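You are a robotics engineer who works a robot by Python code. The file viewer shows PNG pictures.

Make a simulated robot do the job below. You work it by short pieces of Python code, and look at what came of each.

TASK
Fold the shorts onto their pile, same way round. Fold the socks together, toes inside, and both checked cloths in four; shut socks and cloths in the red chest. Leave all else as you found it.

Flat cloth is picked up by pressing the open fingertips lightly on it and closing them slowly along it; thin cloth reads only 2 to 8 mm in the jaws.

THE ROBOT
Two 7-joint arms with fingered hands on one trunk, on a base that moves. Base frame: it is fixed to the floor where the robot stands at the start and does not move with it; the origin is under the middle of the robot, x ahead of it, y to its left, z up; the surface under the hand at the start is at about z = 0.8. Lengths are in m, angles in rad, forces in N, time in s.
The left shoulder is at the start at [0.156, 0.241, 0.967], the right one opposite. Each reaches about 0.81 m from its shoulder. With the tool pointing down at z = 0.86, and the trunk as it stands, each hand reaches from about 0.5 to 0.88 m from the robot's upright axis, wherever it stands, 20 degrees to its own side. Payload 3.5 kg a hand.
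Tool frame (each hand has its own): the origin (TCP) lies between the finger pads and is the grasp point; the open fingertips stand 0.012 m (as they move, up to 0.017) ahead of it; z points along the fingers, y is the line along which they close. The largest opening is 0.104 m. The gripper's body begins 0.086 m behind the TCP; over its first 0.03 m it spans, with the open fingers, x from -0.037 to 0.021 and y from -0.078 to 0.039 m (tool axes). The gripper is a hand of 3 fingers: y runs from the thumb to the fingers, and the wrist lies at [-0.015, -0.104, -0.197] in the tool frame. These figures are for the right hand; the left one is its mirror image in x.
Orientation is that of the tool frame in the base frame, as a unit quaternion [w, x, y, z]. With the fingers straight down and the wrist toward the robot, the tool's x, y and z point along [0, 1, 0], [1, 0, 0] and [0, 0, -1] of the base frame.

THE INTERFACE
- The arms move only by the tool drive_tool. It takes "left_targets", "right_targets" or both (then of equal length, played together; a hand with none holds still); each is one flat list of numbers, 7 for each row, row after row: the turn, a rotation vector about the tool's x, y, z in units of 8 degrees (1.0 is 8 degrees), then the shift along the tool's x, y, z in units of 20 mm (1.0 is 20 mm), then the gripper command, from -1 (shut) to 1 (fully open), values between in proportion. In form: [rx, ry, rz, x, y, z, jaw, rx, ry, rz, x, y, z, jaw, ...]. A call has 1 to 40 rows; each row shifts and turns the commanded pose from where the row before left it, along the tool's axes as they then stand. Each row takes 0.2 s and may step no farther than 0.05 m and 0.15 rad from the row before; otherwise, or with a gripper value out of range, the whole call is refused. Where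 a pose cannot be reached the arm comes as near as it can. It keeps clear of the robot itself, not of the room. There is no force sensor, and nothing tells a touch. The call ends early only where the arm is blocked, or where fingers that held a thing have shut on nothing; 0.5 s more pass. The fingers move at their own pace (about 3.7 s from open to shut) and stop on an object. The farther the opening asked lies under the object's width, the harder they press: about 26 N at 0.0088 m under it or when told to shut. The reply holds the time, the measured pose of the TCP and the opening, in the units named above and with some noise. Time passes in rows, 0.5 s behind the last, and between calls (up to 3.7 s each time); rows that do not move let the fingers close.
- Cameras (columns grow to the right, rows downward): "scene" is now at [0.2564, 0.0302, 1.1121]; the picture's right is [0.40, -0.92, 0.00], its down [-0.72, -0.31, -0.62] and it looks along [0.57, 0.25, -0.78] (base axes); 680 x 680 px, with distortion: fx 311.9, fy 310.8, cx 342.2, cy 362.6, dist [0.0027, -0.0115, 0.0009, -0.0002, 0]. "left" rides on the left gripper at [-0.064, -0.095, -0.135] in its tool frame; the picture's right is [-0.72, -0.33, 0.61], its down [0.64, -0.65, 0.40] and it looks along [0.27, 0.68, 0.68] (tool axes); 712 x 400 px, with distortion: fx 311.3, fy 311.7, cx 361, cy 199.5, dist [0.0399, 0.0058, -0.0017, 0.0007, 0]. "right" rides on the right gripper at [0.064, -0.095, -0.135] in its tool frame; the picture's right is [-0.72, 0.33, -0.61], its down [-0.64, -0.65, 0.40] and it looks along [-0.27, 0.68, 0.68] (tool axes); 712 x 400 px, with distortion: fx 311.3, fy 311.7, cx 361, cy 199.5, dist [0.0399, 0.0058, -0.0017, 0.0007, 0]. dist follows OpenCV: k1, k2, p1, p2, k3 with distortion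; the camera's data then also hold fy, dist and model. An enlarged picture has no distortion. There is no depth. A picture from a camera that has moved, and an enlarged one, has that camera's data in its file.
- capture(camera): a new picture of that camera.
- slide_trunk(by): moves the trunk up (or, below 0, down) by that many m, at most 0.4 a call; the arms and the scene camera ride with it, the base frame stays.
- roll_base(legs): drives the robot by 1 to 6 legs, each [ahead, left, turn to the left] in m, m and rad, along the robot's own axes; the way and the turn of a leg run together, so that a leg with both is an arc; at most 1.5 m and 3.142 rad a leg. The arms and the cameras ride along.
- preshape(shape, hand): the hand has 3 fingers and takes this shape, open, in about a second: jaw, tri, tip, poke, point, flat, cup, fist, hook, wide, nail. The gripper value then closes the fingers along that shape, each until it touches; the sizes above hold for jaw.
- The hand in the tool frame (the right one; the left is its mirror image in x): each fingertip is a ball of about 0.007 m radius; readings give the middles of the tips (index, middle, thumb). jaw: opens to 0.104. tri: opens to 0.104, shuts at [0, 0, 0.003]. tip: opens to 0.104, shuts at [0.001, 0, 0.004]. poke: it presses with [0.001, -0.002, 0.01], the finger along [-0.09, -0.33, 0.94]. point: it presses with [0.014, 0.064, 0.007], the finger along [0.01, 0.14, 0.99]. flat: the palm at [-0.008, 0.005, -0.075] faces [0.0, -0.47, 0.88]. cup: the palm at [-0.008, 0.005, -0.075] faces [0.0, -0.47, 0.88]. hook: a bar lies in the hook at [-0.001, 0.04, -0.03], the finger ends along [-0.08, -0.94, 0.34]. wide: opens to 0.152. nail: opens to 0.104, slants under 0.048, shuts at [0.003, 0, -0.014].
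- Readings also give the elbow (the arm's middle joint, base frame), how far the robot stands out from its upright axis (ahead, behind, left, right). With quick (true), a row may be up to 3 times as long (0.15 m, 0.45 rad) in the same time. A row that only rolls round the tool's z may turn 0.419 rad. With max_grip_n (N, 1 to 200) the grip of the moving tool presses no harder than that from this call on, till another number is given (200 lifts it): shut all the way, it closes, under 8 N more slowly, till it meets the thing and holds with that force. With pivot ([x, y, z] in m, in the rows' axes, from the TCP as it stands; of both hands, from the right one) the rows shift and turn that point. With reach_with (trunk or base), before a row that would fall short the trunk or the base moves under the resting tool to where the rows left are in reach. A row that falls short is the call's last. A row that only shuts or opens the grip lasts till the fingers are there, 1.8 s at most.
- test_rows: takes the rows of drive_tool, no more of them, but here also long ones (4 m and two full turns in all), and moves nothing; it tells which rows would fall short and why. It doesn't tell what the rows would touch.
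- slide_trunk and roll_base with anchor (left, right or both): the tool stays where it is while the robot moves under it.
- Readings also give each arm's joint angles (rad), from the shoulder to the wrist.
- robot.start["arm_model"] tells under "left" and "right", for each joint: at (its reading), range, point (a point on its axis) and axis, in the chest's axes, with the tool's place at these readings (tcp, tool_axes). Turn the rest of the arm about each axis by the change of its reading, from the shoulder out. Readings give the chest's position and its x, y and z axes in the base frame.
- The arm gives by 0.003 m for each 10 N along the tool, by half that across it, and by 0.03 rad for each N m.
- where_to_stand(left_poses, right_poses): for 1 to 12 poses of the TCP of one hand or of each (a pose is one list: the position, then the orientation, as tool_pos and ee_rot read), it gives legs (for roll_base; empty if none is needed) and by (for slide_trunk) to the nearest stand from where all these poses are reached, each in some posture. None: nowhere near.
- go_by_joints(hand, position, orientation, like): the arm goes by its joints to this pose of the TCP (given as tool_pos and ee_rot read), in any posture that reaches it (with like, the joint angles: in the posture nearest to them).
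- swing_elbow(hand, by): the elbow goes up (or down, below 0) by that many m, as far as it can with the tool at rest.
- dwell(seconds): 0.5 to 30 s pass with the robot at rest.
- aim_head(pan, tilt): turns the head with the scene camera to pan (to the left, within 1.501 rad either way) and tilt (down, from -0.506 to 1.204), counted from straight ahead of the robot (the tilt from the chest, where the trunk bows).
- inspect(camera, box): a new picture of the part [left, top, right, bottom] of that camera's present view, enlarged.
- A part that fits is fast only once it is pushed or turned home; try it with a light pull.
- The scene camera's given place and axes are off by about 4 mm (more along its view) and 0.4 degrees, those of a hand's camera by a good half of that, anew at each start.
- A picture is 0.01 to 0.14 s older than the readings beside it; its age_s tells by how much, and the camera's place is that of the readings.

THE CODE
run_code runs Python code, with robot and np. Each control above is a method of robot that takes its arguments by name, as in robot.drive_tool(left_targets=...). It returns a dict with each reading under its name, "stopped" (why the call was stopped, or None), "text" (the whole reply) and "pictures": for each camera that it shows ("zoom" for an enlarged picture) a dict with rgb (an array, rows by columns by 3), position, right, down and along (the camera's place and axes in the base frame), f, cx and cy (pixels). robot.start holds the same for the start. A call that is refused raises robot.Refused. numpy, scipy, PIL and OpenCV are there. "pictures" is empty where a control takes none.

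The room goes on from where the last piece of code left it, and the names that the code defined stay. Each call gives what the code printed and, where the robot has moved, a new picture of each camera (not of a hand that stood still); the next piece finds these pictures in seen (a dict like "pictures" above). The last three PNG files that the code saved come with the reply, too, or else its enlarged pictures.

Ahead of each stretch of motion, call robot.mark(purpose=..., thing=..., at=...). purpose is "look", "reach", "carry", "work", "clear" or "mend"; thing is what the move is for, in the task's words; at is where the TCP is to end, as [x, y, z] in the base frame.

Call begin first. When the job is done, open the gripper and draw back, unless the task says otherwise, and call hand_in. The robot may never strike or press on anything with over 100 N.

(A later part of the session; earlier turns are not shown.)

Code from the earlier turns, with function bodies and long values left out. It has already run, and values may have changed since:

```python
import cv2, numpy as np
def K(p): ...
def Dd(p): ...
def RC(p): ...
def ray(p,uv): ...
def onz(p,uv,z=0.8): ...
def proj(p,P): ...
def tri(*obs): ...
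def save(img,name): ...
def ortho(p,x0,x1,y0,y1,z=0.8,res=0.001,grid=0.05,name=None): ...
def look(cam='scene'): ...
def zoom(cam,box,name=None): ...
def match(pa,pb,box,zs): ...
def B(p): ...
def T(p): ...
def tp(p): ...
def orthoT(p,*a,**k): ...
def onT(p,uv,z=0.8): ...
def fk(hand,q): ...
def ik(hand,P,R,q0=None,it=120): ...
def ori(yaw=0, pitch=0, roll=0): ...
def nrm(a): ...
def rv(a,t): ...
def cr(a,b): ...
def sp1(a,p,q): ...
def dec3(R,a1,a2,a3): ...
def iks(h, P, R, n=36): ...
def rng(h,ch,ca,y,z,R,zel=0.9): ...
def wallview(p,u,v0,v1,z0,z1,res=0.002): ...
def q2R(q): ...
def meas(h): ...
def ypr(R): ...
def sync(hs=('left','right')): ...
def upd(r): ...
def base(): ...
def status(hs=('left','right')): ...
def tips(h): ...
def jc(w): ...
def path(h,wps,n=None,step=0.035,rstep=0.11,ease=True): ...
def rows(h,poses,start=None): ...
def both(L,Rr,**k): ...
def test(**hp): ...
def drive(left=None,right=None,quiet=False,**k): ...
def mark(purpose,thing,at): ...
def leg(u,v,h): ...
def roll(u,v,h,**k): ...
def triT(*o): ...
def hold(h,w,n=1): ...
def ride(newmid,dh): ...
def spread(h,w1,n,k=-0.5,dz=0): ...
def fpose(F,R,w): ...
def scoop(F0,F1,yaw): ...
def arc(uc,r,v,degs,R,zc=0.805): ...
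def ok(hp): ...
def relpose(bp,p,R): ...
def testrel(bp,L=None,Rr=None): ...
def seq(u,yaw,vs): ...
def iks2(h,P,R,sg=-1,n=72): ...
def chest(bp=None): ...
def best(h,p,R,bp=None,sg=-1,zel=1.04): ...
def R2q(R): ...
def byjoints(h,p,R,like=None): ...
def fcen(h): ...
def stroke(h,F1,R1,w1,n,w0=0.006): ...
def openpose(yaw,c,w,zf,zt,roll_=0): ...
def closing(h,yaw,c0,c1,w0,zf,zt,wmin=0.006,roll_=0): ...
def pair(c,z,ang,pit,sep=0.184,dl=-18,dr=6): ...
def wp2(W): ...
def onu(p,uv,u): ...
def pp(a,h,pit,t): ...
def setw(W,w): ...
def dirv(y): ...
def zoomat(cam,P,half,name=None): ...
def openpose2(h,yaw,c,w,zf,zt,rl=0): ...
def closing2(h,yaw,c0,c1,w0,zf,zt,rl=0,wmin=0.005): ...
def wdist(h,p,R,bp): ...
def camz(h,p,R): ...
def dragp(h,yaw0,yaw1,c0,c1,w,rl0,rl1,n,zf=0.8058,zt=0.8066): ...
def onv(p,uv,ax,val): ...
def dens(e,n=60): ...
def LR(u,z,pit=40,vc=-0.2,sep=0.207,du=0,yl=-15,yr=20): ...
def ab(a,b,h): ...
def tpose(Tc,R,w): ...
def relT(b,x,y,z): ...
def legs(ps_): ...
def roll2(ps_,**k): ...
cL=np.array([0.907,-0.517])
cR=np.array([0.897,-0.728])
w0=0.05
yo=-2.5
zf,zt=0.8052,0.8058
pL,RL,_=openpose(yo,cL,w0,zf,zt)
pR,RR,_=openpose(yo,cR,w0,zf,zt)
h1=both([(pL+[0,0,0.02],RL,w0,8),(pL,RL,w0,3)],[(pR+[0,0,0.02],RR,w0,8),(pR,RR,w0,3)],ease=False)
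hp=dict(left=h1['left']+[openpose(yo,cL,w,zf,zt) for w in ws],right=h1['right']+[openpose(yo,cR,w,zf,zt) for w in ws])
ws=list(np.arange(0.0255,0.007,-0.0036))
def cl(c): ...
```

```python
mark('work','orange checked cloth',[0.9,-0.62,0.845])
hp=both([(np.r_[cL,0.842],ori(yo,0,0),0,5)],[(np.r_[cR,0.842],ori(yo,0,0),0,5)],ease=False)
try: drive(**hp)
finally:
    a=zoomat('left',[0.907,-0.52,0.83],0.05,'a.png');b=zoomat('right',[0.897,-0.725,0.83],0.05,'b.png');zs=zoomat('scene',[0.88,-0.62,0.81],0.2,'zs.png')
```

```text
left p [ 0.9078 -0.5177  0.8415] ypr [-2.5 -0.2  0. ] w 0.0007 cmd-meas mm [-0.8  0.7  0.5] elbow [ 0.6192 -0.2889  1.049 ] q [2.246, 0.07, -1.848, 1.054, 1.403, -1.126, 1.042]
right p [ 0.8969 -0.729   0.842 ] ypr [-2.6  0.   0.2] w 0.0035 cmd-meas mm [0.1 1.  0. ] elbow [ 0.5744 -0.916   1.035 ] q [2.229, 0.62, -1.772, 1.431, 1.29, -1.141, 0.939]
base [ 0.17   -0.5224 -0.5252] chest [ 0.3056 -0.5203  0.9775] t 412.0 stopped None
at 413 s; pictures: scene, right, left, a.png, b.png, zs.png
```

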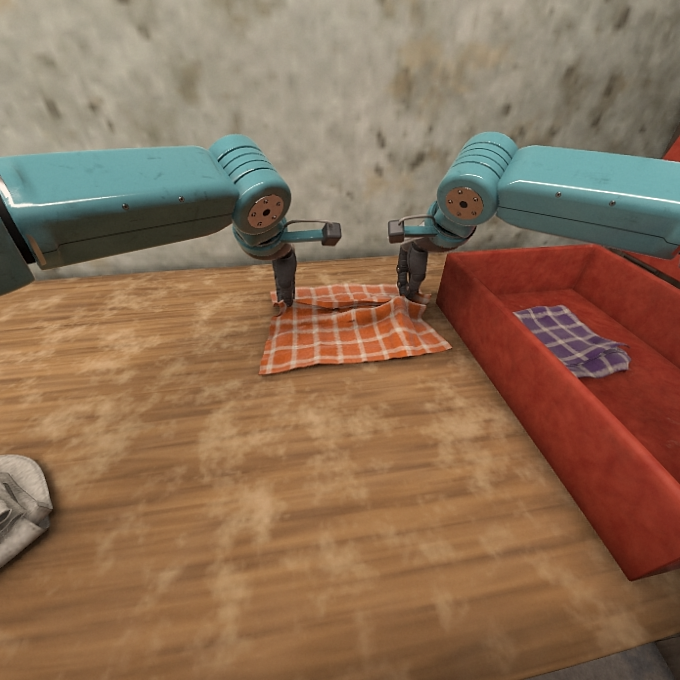

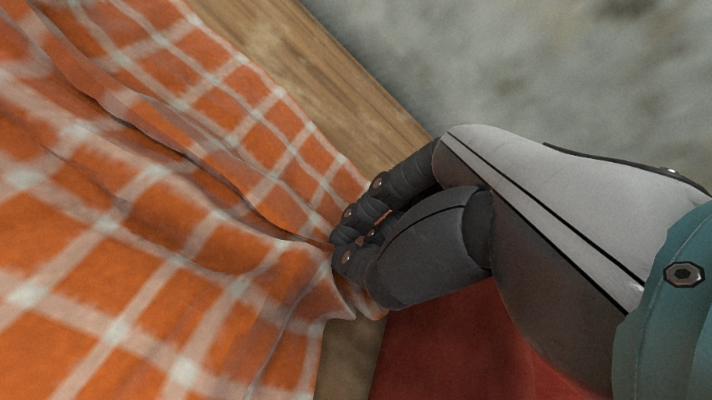

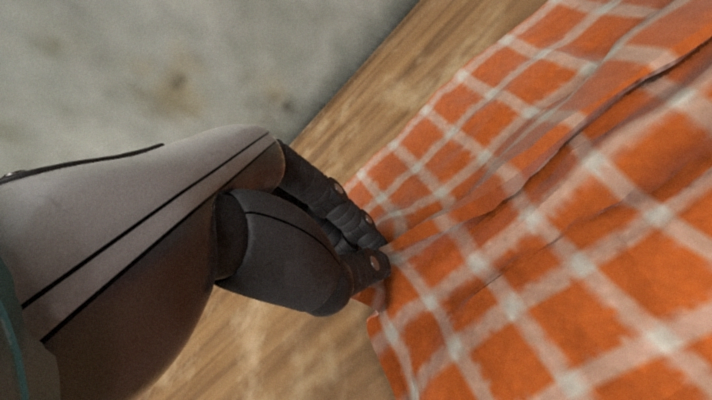

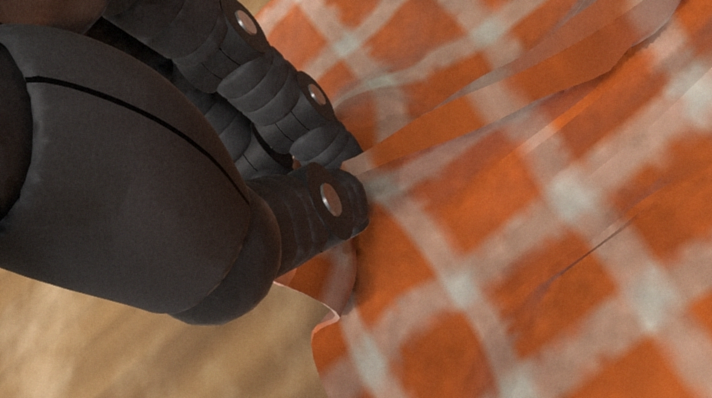

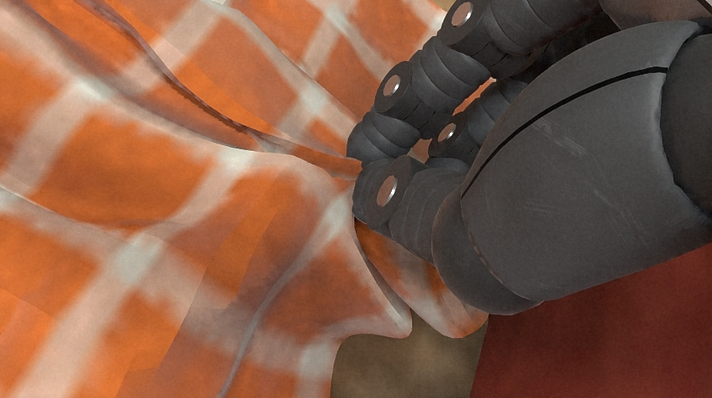

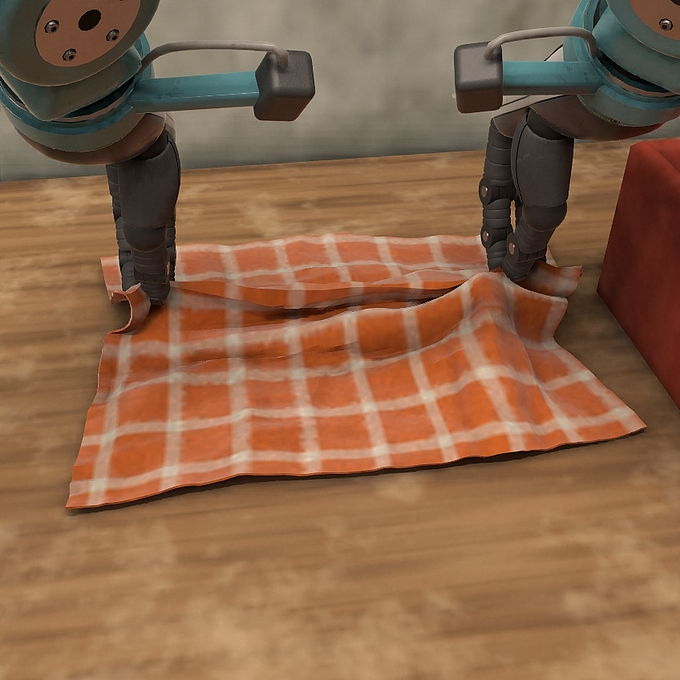

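```python
def pr2(c,z,ang,pit=0,sep=0.212,wl=0,wr=0):
    a=np.radians(ang);s=np.array([-np.sin(a),np.cos(a)])*sep/2
    return (np.r_[np.array(c)+s,z],ori(ang,pit),wl),(np.r_[np.array(c)-s,z],ori(ang,pit),wr)
W=[pr2((0.902,-0.62),0.90,-3),pr2((0.905,-0.605),0.96,-5,3),pr2((0.905,-0.585),0.995,-8,8)]
hp=both([w[0] for w in W],[w[1] for w in W],step=0.02);print(len(hp['left']),ok(hp))
if ok(hp):
    mark('work','orange checked cloth',[0.905,-0.585,0.995]);drive(**hp)
    zs=zoomat('scene',[0.9,-0.585,0.91],0.2,'zs.png')
```

```text
11 True
left p [ 0.9203 -0.4804  0.9944] ypr [-7.9  7.8 -0.1] w 0.0007 cmd-meas mm [-0.6  0.4  0.6] elbow [ 0.5956 -0.2611  1.107 ] q [2.445, 0.164, -1.723, 0.997, 1.494, -1.182, 0.766]
right p [ 0.8904 -0.6912  0.9954] ypr [-7.9  7.8 -0.1] w 0.0035 cmd-meas mm [-0.2  1.2 -0.4] elbow [ 0.5655 -0.8772  1.108 ] q [2.485, 0.48, -1.712, 1.347, 1.346, -1.349, 1.012]
base [ 0.17   -0.5224 -0.6398] chest [ 0.3057 -0.5203  0.9772] t 415.2 stopped None
at 416 s; pictures: scene, right, left, zs.png
```

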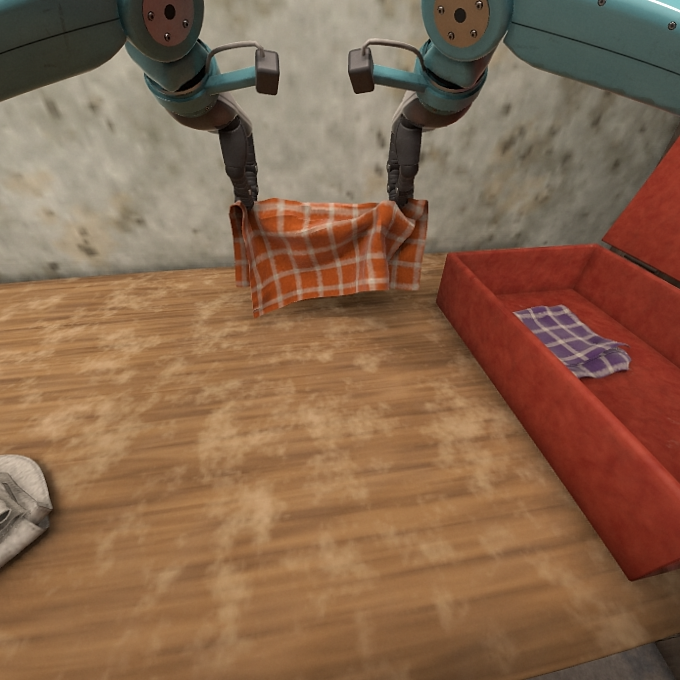

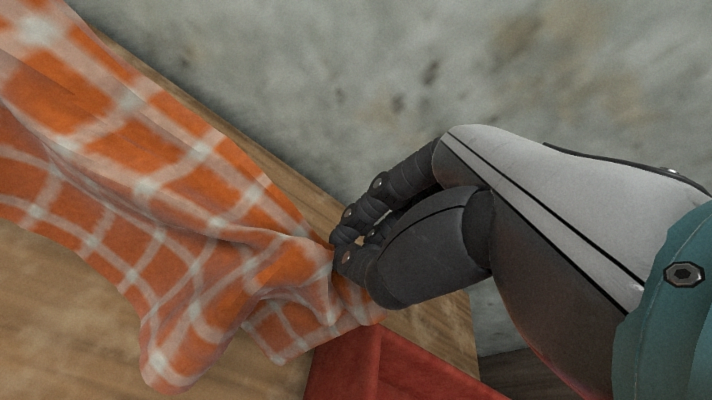

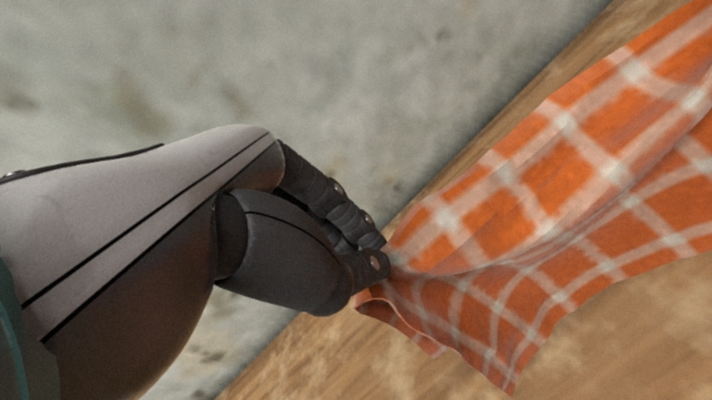

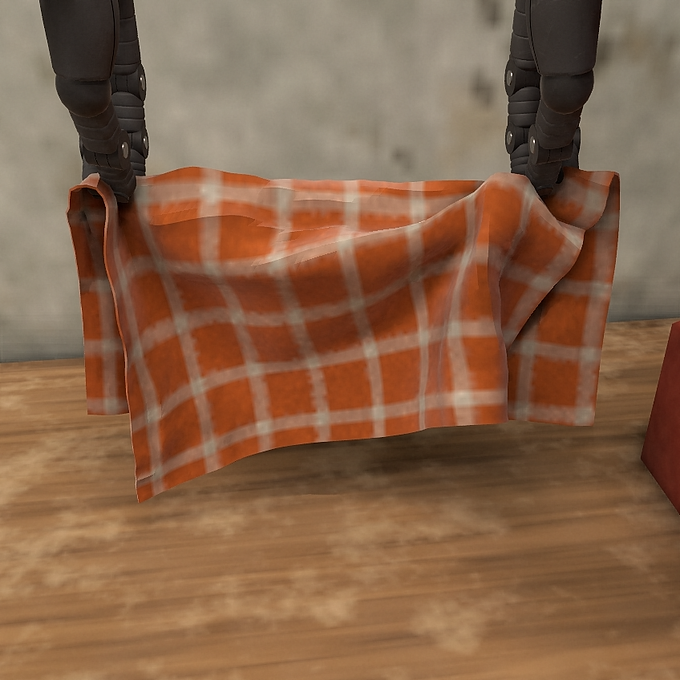

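```python
W=[pr2((0.80,-0.575),0.995,-6,5),pr2((0.705,-0.565),0.975,-4,0),pr2((0.715,-0.555),0.945,-4,0),pr2((0.78,-0.53),0.90,-4,-5),pr2((0.84,-0.51),0.858,-4,-10),pr2((0.88,-0.50),0.832,-4,-12)]
tt=[4,4,2,4,4,3]
hp=both([w[0]+(t,) for w,t in zip(W,tt)],[w[1]+(t,) for w,t in zip(W,tt)]);print(len(hp['left']),ok(hp))
if ok(hp):
    mark('work','orange checked cloth',[0.88,-0.5,0.832]);drive(**hp)
    zs=zoomat('scene',[0.81,-0.5,0.81],0.2,'zs.png');orthoT(zs,0.68,0.95,-0.70,-0.30,z=0.806,res=0.0006,grid=0.05,name='o.png')
```

```text
27 True
left p [ 0.8873 -0.3951  0.8313] ypr [ -4.1 -12.2   0.1] w 0.0007 cmd-meas mm [0.1 0.9 0.7] elbow [ 0.61   -0.2008  1.042 ] q [2.229, 0.367, -1.798, 1.162, 1.56, -1.232, 0.756]
right p [ 0.8721 -0.6065  0.8317] ypr [ -3.8 -12.2   0.1] w 0.0035 cmd-meas mm [0.5 0.8 0.3] elbow [ 0.6113 -0.8136  1.042 ] q [2.22, 0.26, -1.765, 1.171, 1.494, -1.309, 0.995]
base [ 0.17   -0.5224 -0.5252] chest [ 0.3055 -0.5201  0.9775] t 422.1 stopped None
at 422 s; pictures: scene, right, left, zs.png, o.png
```

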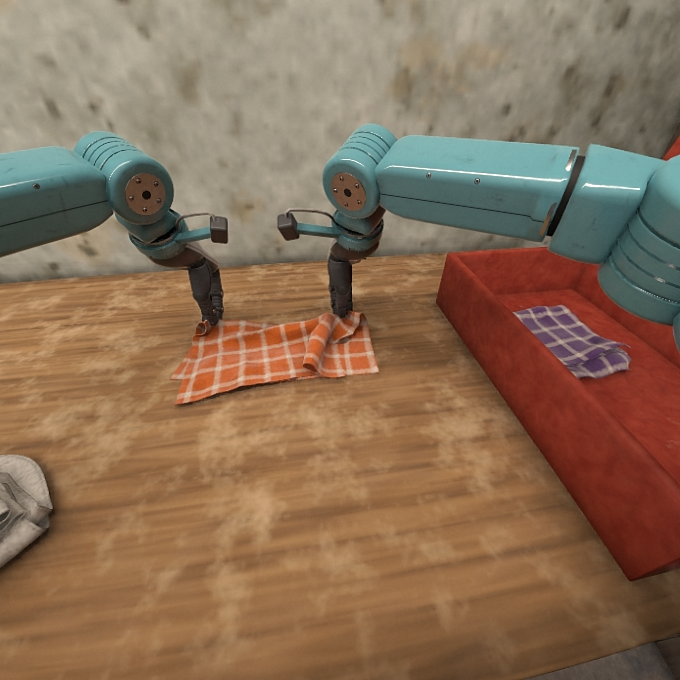

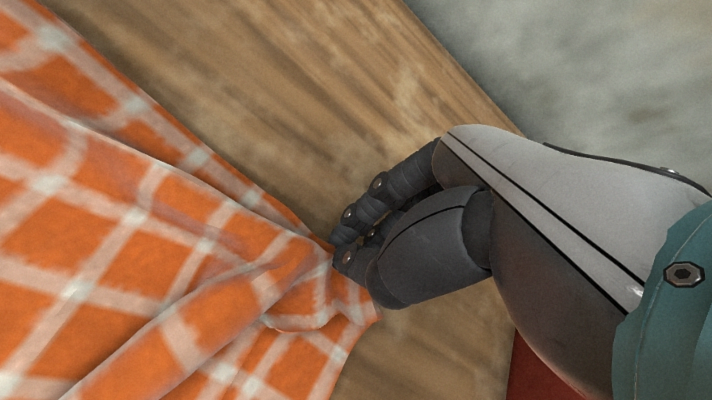

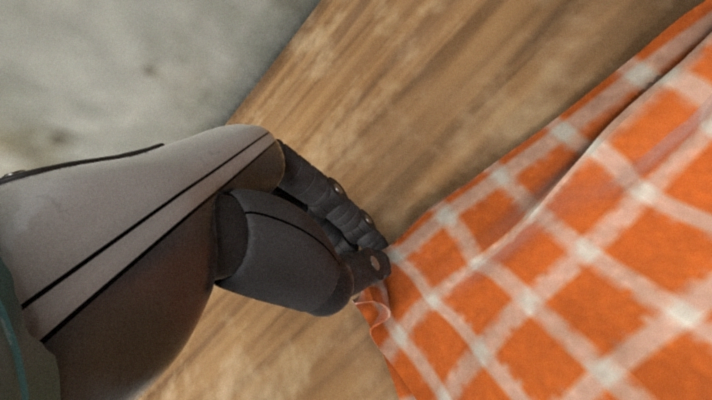

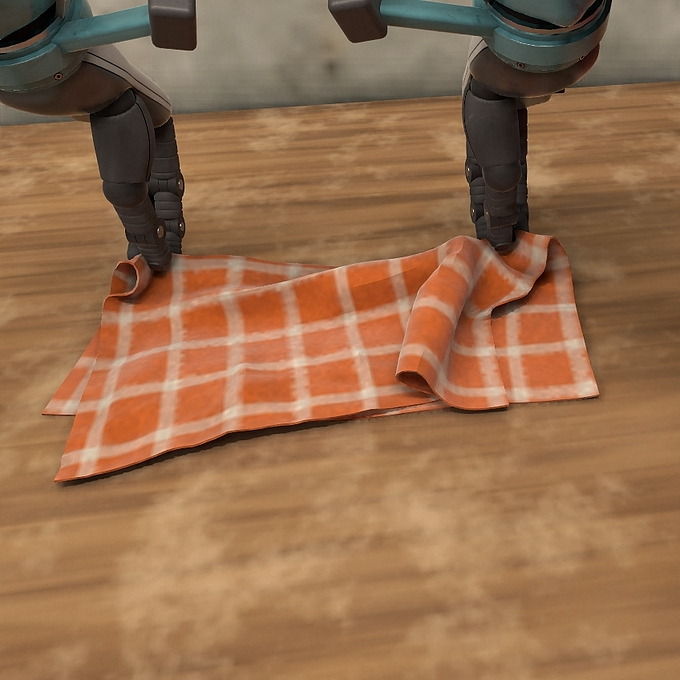

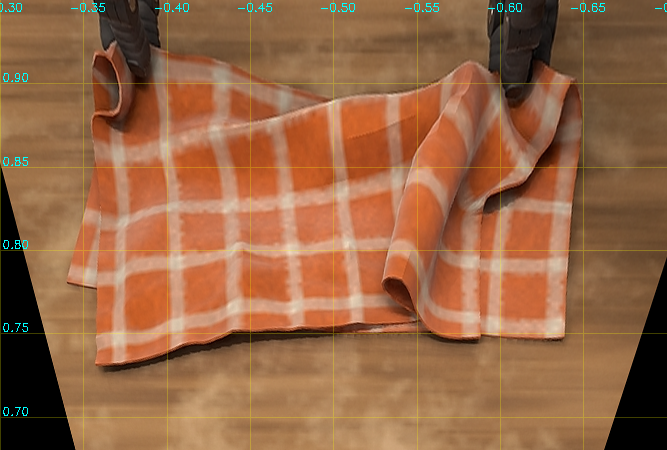

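```python
W=[pr2((0.888,-0.499),0.822,-4,-10),pr2((0.895,-0.499),0.824,-4,-2,wl=0.03,wr=0.03),pr2((0.90,-0.499),0.86,-4,3,wl=0.045,wr=0.045)]
Lw=[W[0][0]+(2,),W[1][0]+(4,),W[2][0]+(2,),([0.80,-0.34,0.90],ori(0,15,0),0.05,5)]
Rw=[W[0][1]+(2,),W[1][1]+(4,),W[2][1]+(2,),([0.77,-0.63,0.885],ori(10,20,0),0.05,5)]
hp=both(Lw,Rw,ease=False);print(len(hp['left']),ok(hp))
if ok(hp):
    mark('clear','orange checked cloth',[0.78,-0.5,0.89]);drive(**hp)
    zs=zoomat('scene',[0.81,-0.5,0.81],0.2,'zs.png');a=zoomat('scene',[0.775,-0.57,0.812],0.06,'a.png');b=zoomat('right',[0.775,-0.57,0.812],0.05,'b.png')
```

```text
13 True
left p [ 0.8003 -0.3401  0.8993] ypr [-0.  15.1 -0.3] w 0.0492 cmd-meas mm [-0.3  0.1  0.7] elbow [ 0.5234 -0.074   1.073 ] q [2.48, 0.848, -1.861, 2.107, 1.028, -1.236, 1.401]
right p [ 0.7698 -0.6312  0.8858] ypr [10.  19.9 -0.1] w 0.0485 cmd-meas mm [ 0.2  1.2 -0.8] elbow [ 0.5416 -0.9436  1.071 ] q [2.421, 0.731, -1.833, 2.231, 0.864, -1.213, 1.527]
base [ 0.17   -0.5224 -0.5252] chest [ 0.3057 -0.5202  0.9771] t 425.4 stopped None
at 425 s; pictures: scene, right, left, zs.png, a.png, b.png
```

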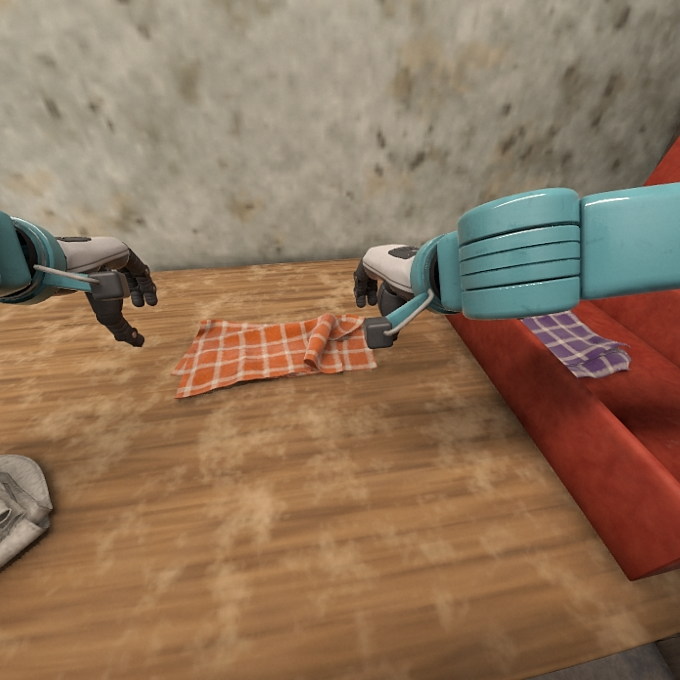

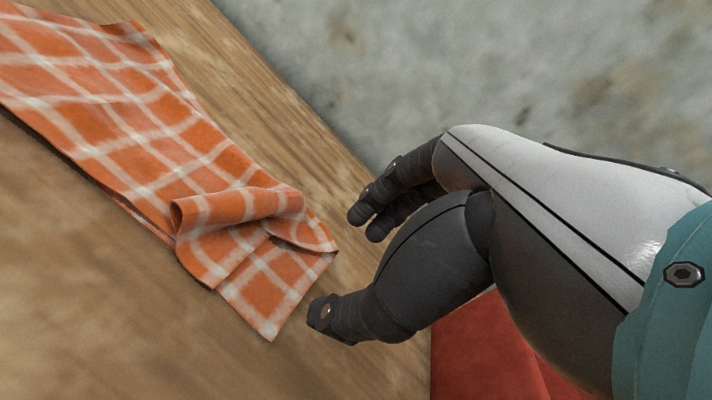

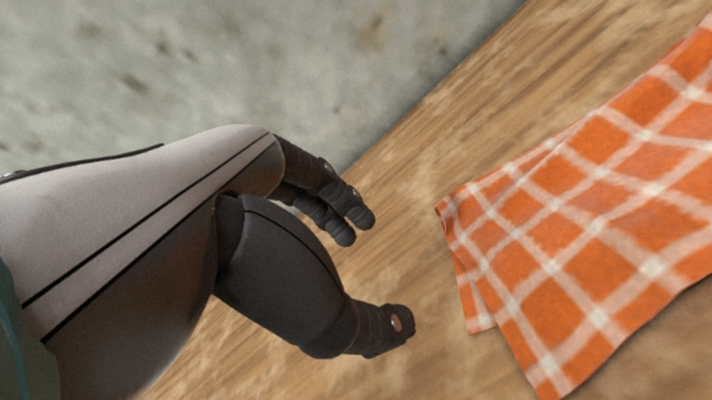

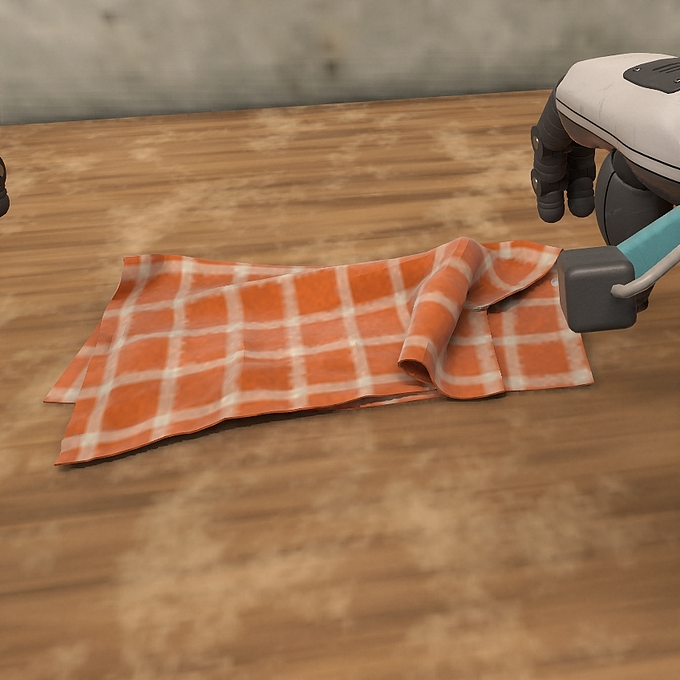

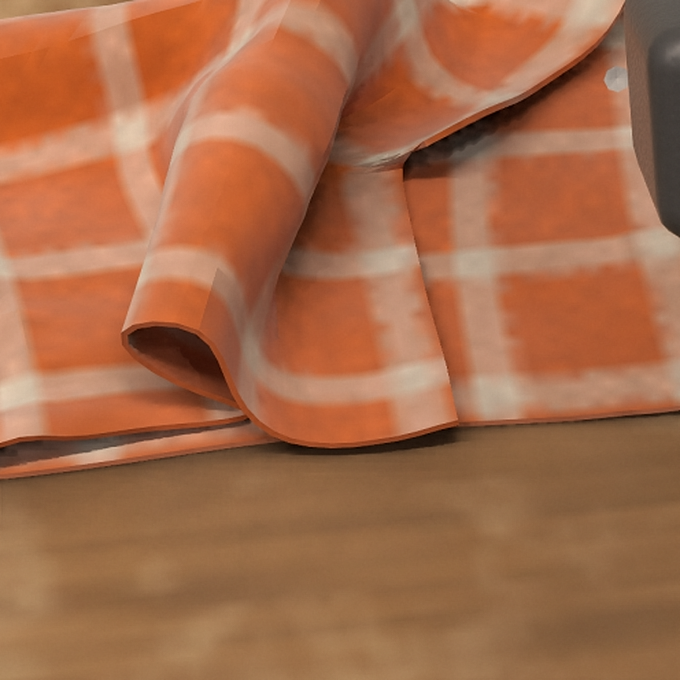

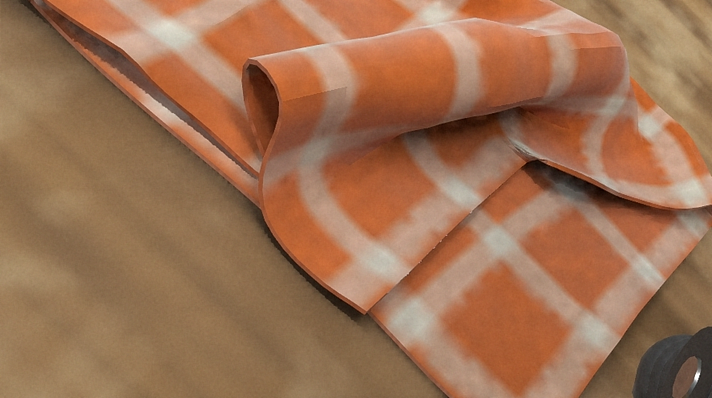

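```python
for nm,pa,pb in [('nose',(124,335),(245,64)),('noseTop',(200,326),(275,95)),('valley',(248,412),(260,180)),('corner',(457,424),(366,315)),('kink',(404,165),(528,160))]:
    print(nm,triT((a,pa),(b,pb)))
print(onT(b,np.array([(366,315),(260,185)],float),0.805),onT(look('right'),(272,342),0.803))
pl=look('left');print(onT(pl,np.array([(469,335),(560,398),(620,350)],float),0.804))
print(onT(zs,np.array([(54,464),(44,401),(593,383),(150,444),(225,420)],float),0.804))
orthoT(zs,0.68,0.95,-0.70,-0.30,z=0.805,res=0.0006,grid=0.05,name='o.png')
```

```text
nose (array([ 0.7828, -0.5316,  0.8123]), array([0.4, 0.4]))
noseTop (array([ 0.7717, -0.5446,  0.8232]), array([0., 0.]))
valley (array([ 0.7758, -0.5522,  0.797 ]), array([0.4, 0.4]))
corner (array([ 0.7761, -0.5906,  0.7876]), array([0.5, 0.5]))
kink (array([ 0.8491, -0.591 ,  0.7917]), array([0.6, 0.6]))
[[ 0.7621 -0.5911  0.805 ]
 [ 0.7679 -0.555   0.805 ]] [ 0.7646 -0.6413  0.803 ]
[[ 0.7914 -0.3418  0.804 ]
 [ 0.741  -0.369   0.804 ]
 [ 0.747  -0.4057  0.804 ]]
[[ 0.7446 -0.3536  0.804 ]
 [ 0.7927 -0.3379  0.804 ]
 [ 0.759  -0.6377  0.804 ]
 [ 0.7509 -0.3997  0.804 ]
 [ 0.7624 -0.4368  0.804 ]]
at 425 s; pictures: o.png
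```

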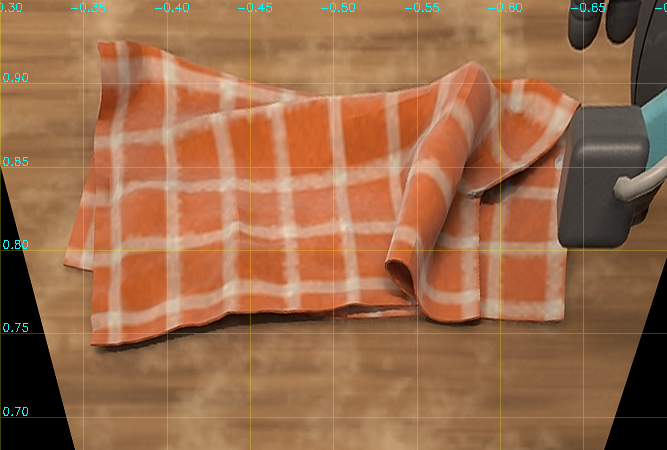

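```python
FL=np.array([0.808,-0.381]);w0=0.039;zf,zt=0.8072,0.8052;dL=dirv(0)[:2]
pL,RL,_=openpose(0,FL-(w0/2+0.0075)*dL,w0,zf,zt)
pR=np.array([0.777,-0.551,0.8215]);RR=ori(70,0,0)
h1=both([(pL+[0,0,0.025],RL,w0,9),(pL+[0,0,0.008],RL,w0,2)],[(pR+[0,-0.005,0.05],RR,0.05,9),(pR+[0,0,0.022],RR,0.05,2)])
print(len(h1['left']),ok(h1));mark('mend','orange checked cloth',(pL+pR)/2);drive(**h1)
a=zoomat('left',[0.775,-0.38,0.805],0.045,'a.png');b=zoomat('right',[0.775,-0.555,0.82],0.045,'b.png');zs=zoomat('scene',[0.79,-0.48,0.82],0.16,'zs.png');print(tips('left'),tips('right'))
```

```text
14 True
left p [ 0.7815 -0.3816  0.818 ] ypr [-0.   3.5  0.2] w 0.04 cmd-meas mm [-0.5  0.6 -0.2] elbow [ 0.5622 -0.1113  1.057 ] q [2.349, 0.689, -1.902, 2.044, 1.086, -1.241, 1.487]
right p [ 0.7764 -0.5521  0.8444] ypr [69.9  0.1  0. ] w 0.0485 cmd-meas mm [ 0.6  1.1 -0.9] elbow [ 0.5909 -0.8828  1.037 ] q [2.213, 0.499, -1.703, 1.571, 1.925, -0.929, -0.216]
base [ 0.17   -0.5224 -0.5252] chest [ 0.3055 -0.5203  0.9775] t 429.1 stopped None
[[ 0.8085 -0.3874  0.8155]
 [ 0.8082 -0.3701  0.8155]
 [ 0.7554 -0.3817  0.8133]] [[ 0.7813 -0.5195  0.8411]
 [ 0.7982 -0.5257  0.8404]
 [ 0.7654 -0.5824  0.8416]]
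at 429 s; pictures: scene, right, left, a.png, b.png, zs.png
```

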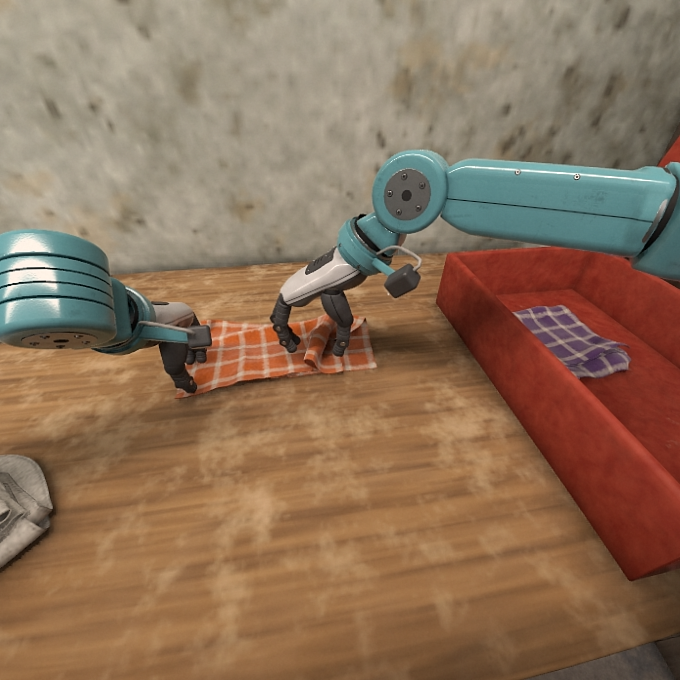

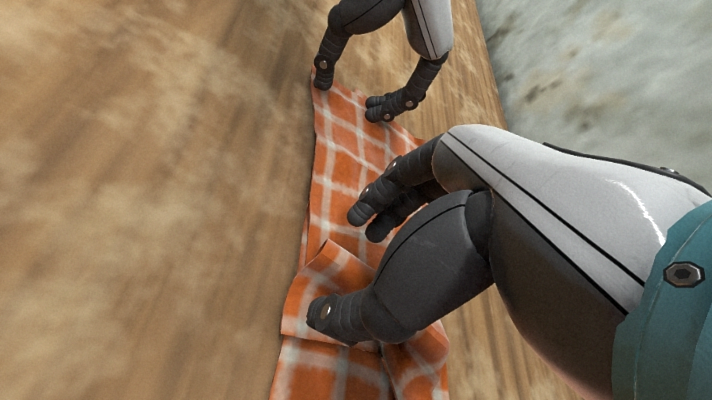

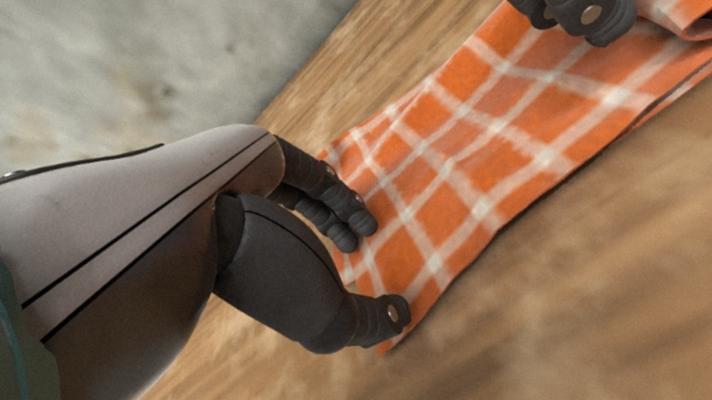

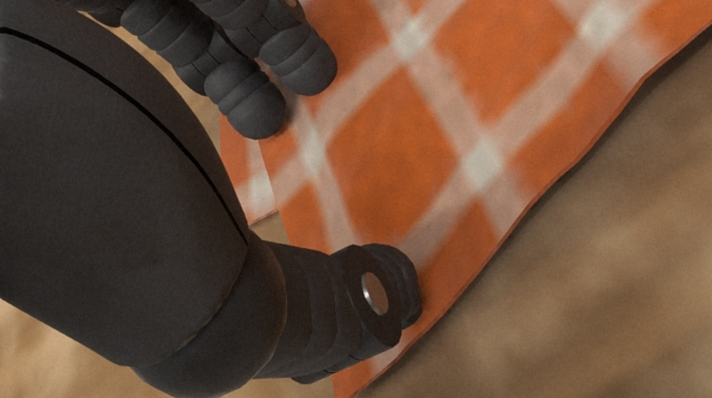

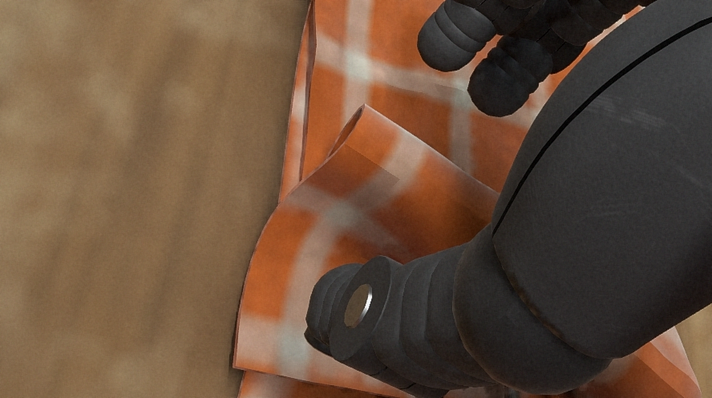

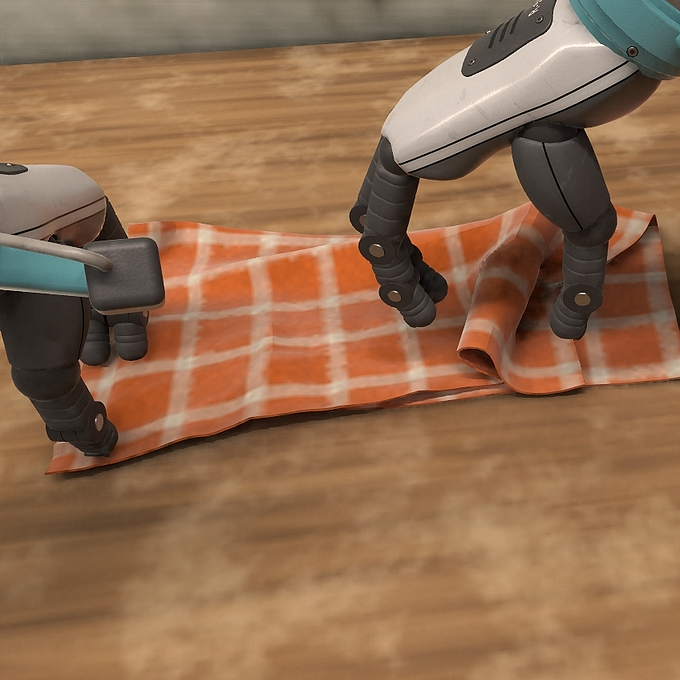

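```python
print(triT((b,(364,104)),(zs,(458,350))),triT((b,(233,366)),(zs,(584,385))),onT(b,(233,366),0.805))
print(onT(a,np.array([(355,395),(425,335),(500,245),(278,212)],float),0.805))
```

```text
(array([ 0.7736, -0.5322,  0.8216]), array([0.7, 0.7])) (array([ 0.7619, -0.5881,  0.8024]), array([0.5, 0.5])) [ 0.7604 -0.589   0.805 ]
[[ 0.7409 -0.3629  0.805 ]
 [ 0.7427 -0.3816  0.805 ]
 [ 0.7485 -0.4031  0.805 ]
 [ 0.7864 -0.3597  0.805 ]]
at 429 s; pictures: none, as the robot has not moved
```

```python
FL=np.array([0.806,-0.381]);pR=np.array([0.783,-0.5505,0.8185])
pL,RL,_=openpose(0,FL-(w0/2+0.0075)*dL,w0,zf,zt)
h1=both([(pL,RL,w0,3)],[(pR,RR,0.05,3)],ease=False);L=h1['left'];Rr=h1['right']
for w in np.linspace(w0,0.004,10)[1:]:
    p,R,_=openpose(0,FL-(w/2+0.0075)*dL,w,zf,np.interp(w,[0.004,0.016],[0.8072,zt]));L.append((p,R,w if w>0.011 else 0));Rr.append((pR,RR,0))
L+=[L[-1]]*3;Rr+=[Rr[-1]]*3
hp=dict(left=L,right=Rr);print(ok(hp));drive(**hp)
a=zoomat('left',[0.79,-0.38,0.81],0.045,'a.png');b=zoomat('right',[0.78,-0.555,0.82],0.045,'b.png');zs=zoomat('scene',[0.79,-0.48,0.82],0.16,'zs.png');print(tips('left'),tips('right'))
```

```text
True
left p [ 0.7965 -0.3825  0.8127] ypr [-0.1  3.5 -0.1] w 0.0025 cmd-meas mm [-0.   1.5 -1.9] elbow [ 0.5672 -0.1165  1.055 ] q [2.334, 0.668, -1.918, 1.983, 1.082, -1.199, 1.463]
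right p [ 0.7825 -0.551   0.8196] ypr [69.9  0.1  0. ] w 0.0 cmd-meas mm [ 0.5  0.5 -1.1] elbow [ 0.5947 -0.8796  1.023 ] q [2.159, 0.489, -1.714, 1.553, 1.892, -0.894, -0.234]
base [ 0.17   -0.5224 -0.6398] chest [ 0.305  -0.5203  0.9781] t 432.6 stopped None
[[ 0.8043 -0.3867  0.8102]
 [ 0.8009 -0.3714  0.8108]
 [ 0.7954 -0.3808  0.8121]] [[ 0.7774 -0.5444  0.8149]
 [ 0.7958 -0.5534  0.8146]
 [ 0.7808 -0.5575  0.8157]]
at 433 s; pictures: scene, right, left, a.png, b.png, zs.png
```

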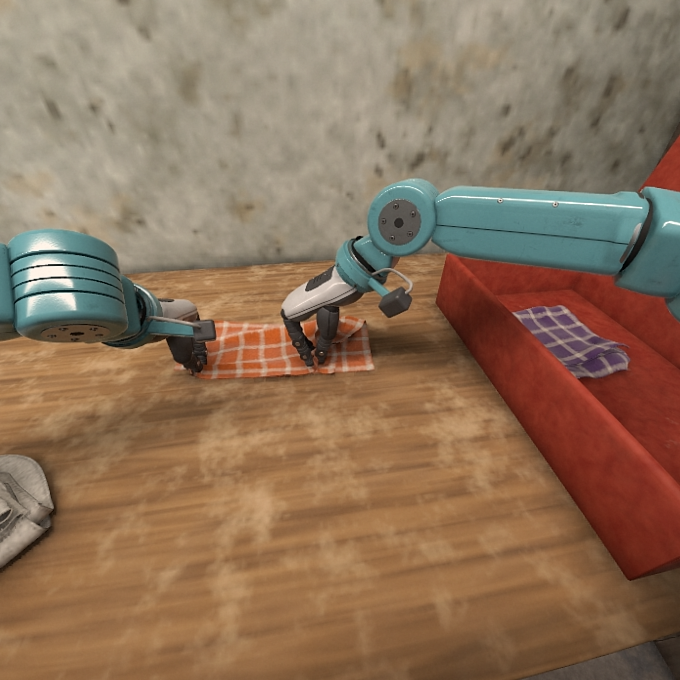

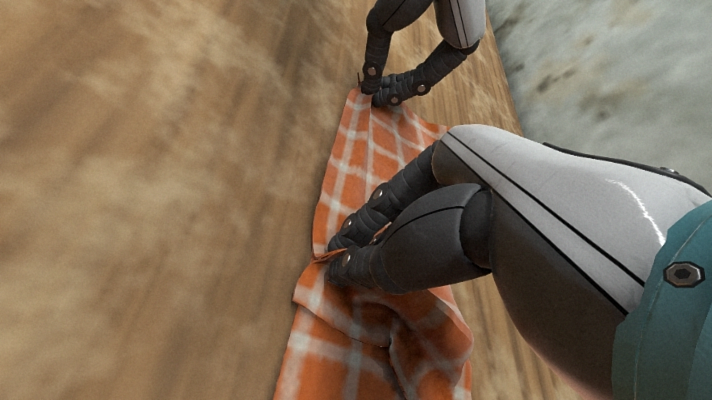

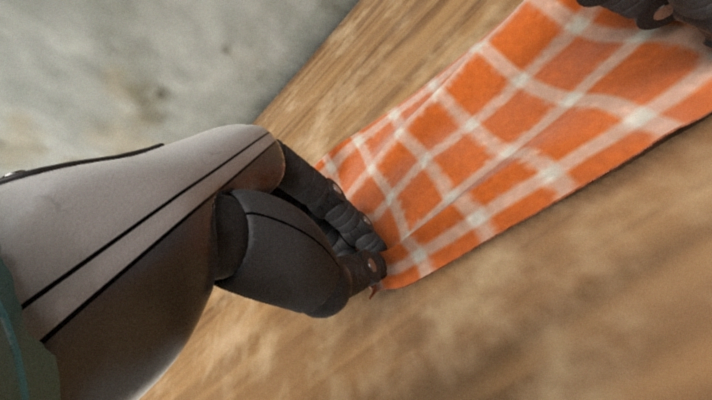

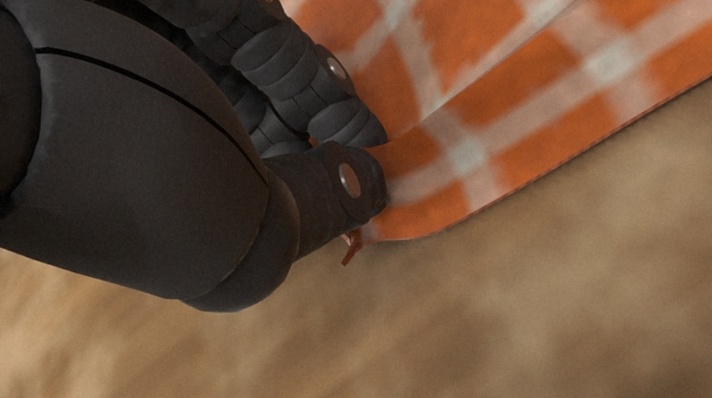

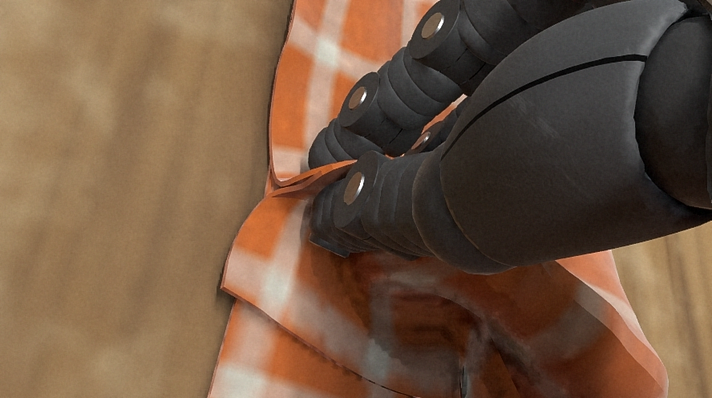

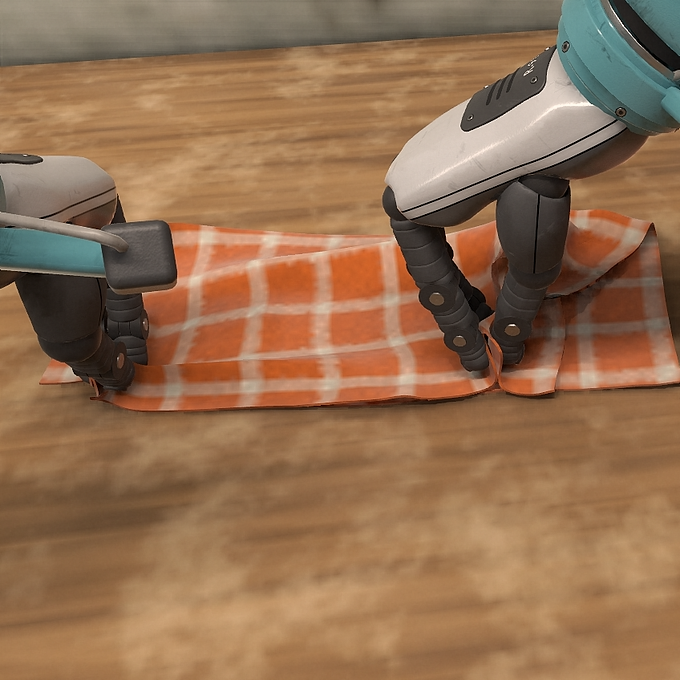

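```python
NL=np.array([0.792,-0.339]);ang=np.radians(-6);e1=np.array([np.cos(ang),np.sin(ang)]);e2=np.array([-np.sin(ang),np.cos(ang)])
Lw=[(ab(0.04,-0.034,0.055),ori(-2,5,0),0,4)];Rw=[(ab(0.035,-0.213,0.065),ori(62,5,0),0,4)]
hp=both(Lw,Rw,ease=False);print(ok(hp));mark('work','orange checked cloth',ab(0.19,-0.12,0.1));drive(**hp)
zs=zoomat('scene',[0.83,-0.48,0.84],0.18,'zs.png')
```

```text
True
left p [ 0.8281 -0.3783  0.8574] ypr [-2.   4.7  0.2] w 0.0014 cmd-meas mm [ 0.2  1.3 -0.4] elbow [ 0.5644 -0.12    1.0669] q [2.374, 0.656, -1.862, 1.841, 1.183, -1.176, 1.278]
right p [ 0.8047 -0.5549  0.868 ] ypr [61.9  5.  -0.2] w 0.0 cmd-meas mm [-0.1  0.4 -1. ] elbow [ 0.5867 -0.888   1.044 ] q [2.238, 0.517, -1.703, 1.541, 1.881, -0.857, -0.105]
base [ 0.17   -0.5224 -0.5252] chest [ 0.3051 -0.5202  0.9783] t 434.1 stopped None
at 434 s; pictures: scene, right, left, zs.png
```

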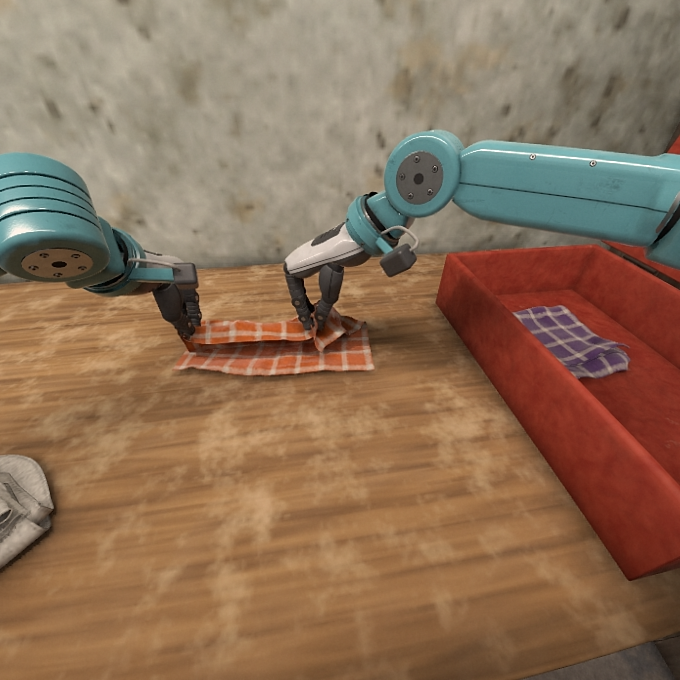

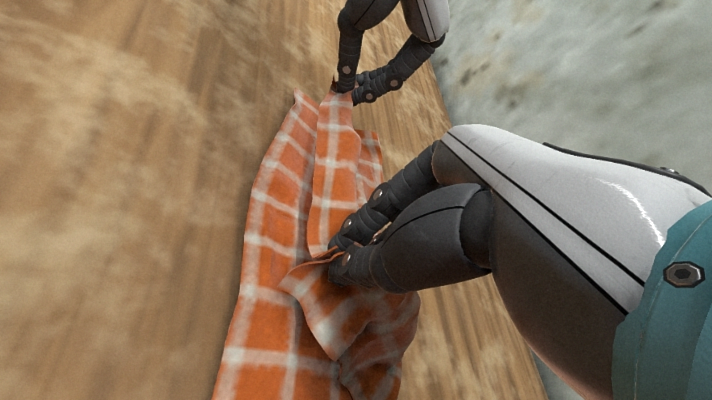

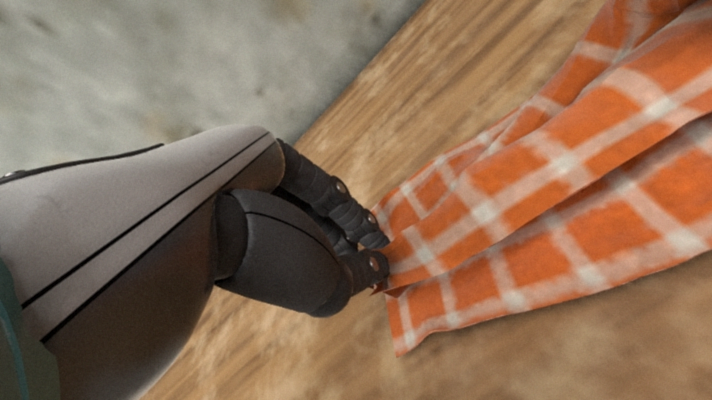

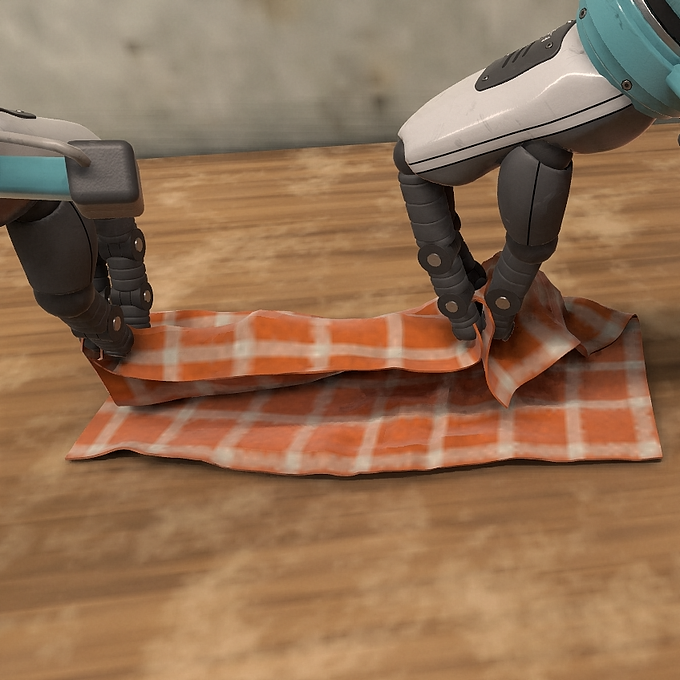

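```python
Lw=[(ab(0.125,-0.028,0.09),ori(-4,15,0),0,4),(ab(0.205,-0.026,0.078),ori(-6,20,0),0,4)]
Rw=[(ab(0.11,-0.214,0.12),ori(55,15,0),0,4),(ab(0.195,-0.214,0.122),ori(48,22,0),0,4)]
hp=both(Lw,Rw);print(ok(hp))
if ok(hp):
    drive(**hp)
    zs=zoomat('scene',[0.89,-0.49,0.84],0.2,'zs.png');orthoT(zs,0.70,1.05,-0.70,-0.30,z=0.804,res=0.0006,grid=0.05,name='o.png')
```

```text
True
left p [ 0.9934 -0.3892  0.8809] ypr [-6.1 19.7 -0.3] w 0.0007 cmd-meas mm [-0.2  3.  -0.9] elbow [ 0.6065 -0.1887  1.039 ] q [2.231, 0.407, -1.854, 1.182, 1.098, -0.784, 0.986]
right p [ 0.9626 -0.5714  0.9242] ypr [48.1 21.9  0.3] w 0.0 cmd-meas mm [ 0.9 -0.8 -0.2] elbow [ 0.613  -0.8293  1.018 ] q [2.117, 0.312, -1.52, 0.871, 1.977, -0.768, -0.403]
base [ 0.17   -0.5224 -0.5252] chest [ 0.3058 -0.5202  0.9772] t 436.9 stopped None
at 437 s; pictures: scene, right, left, zs.png, o.png
```

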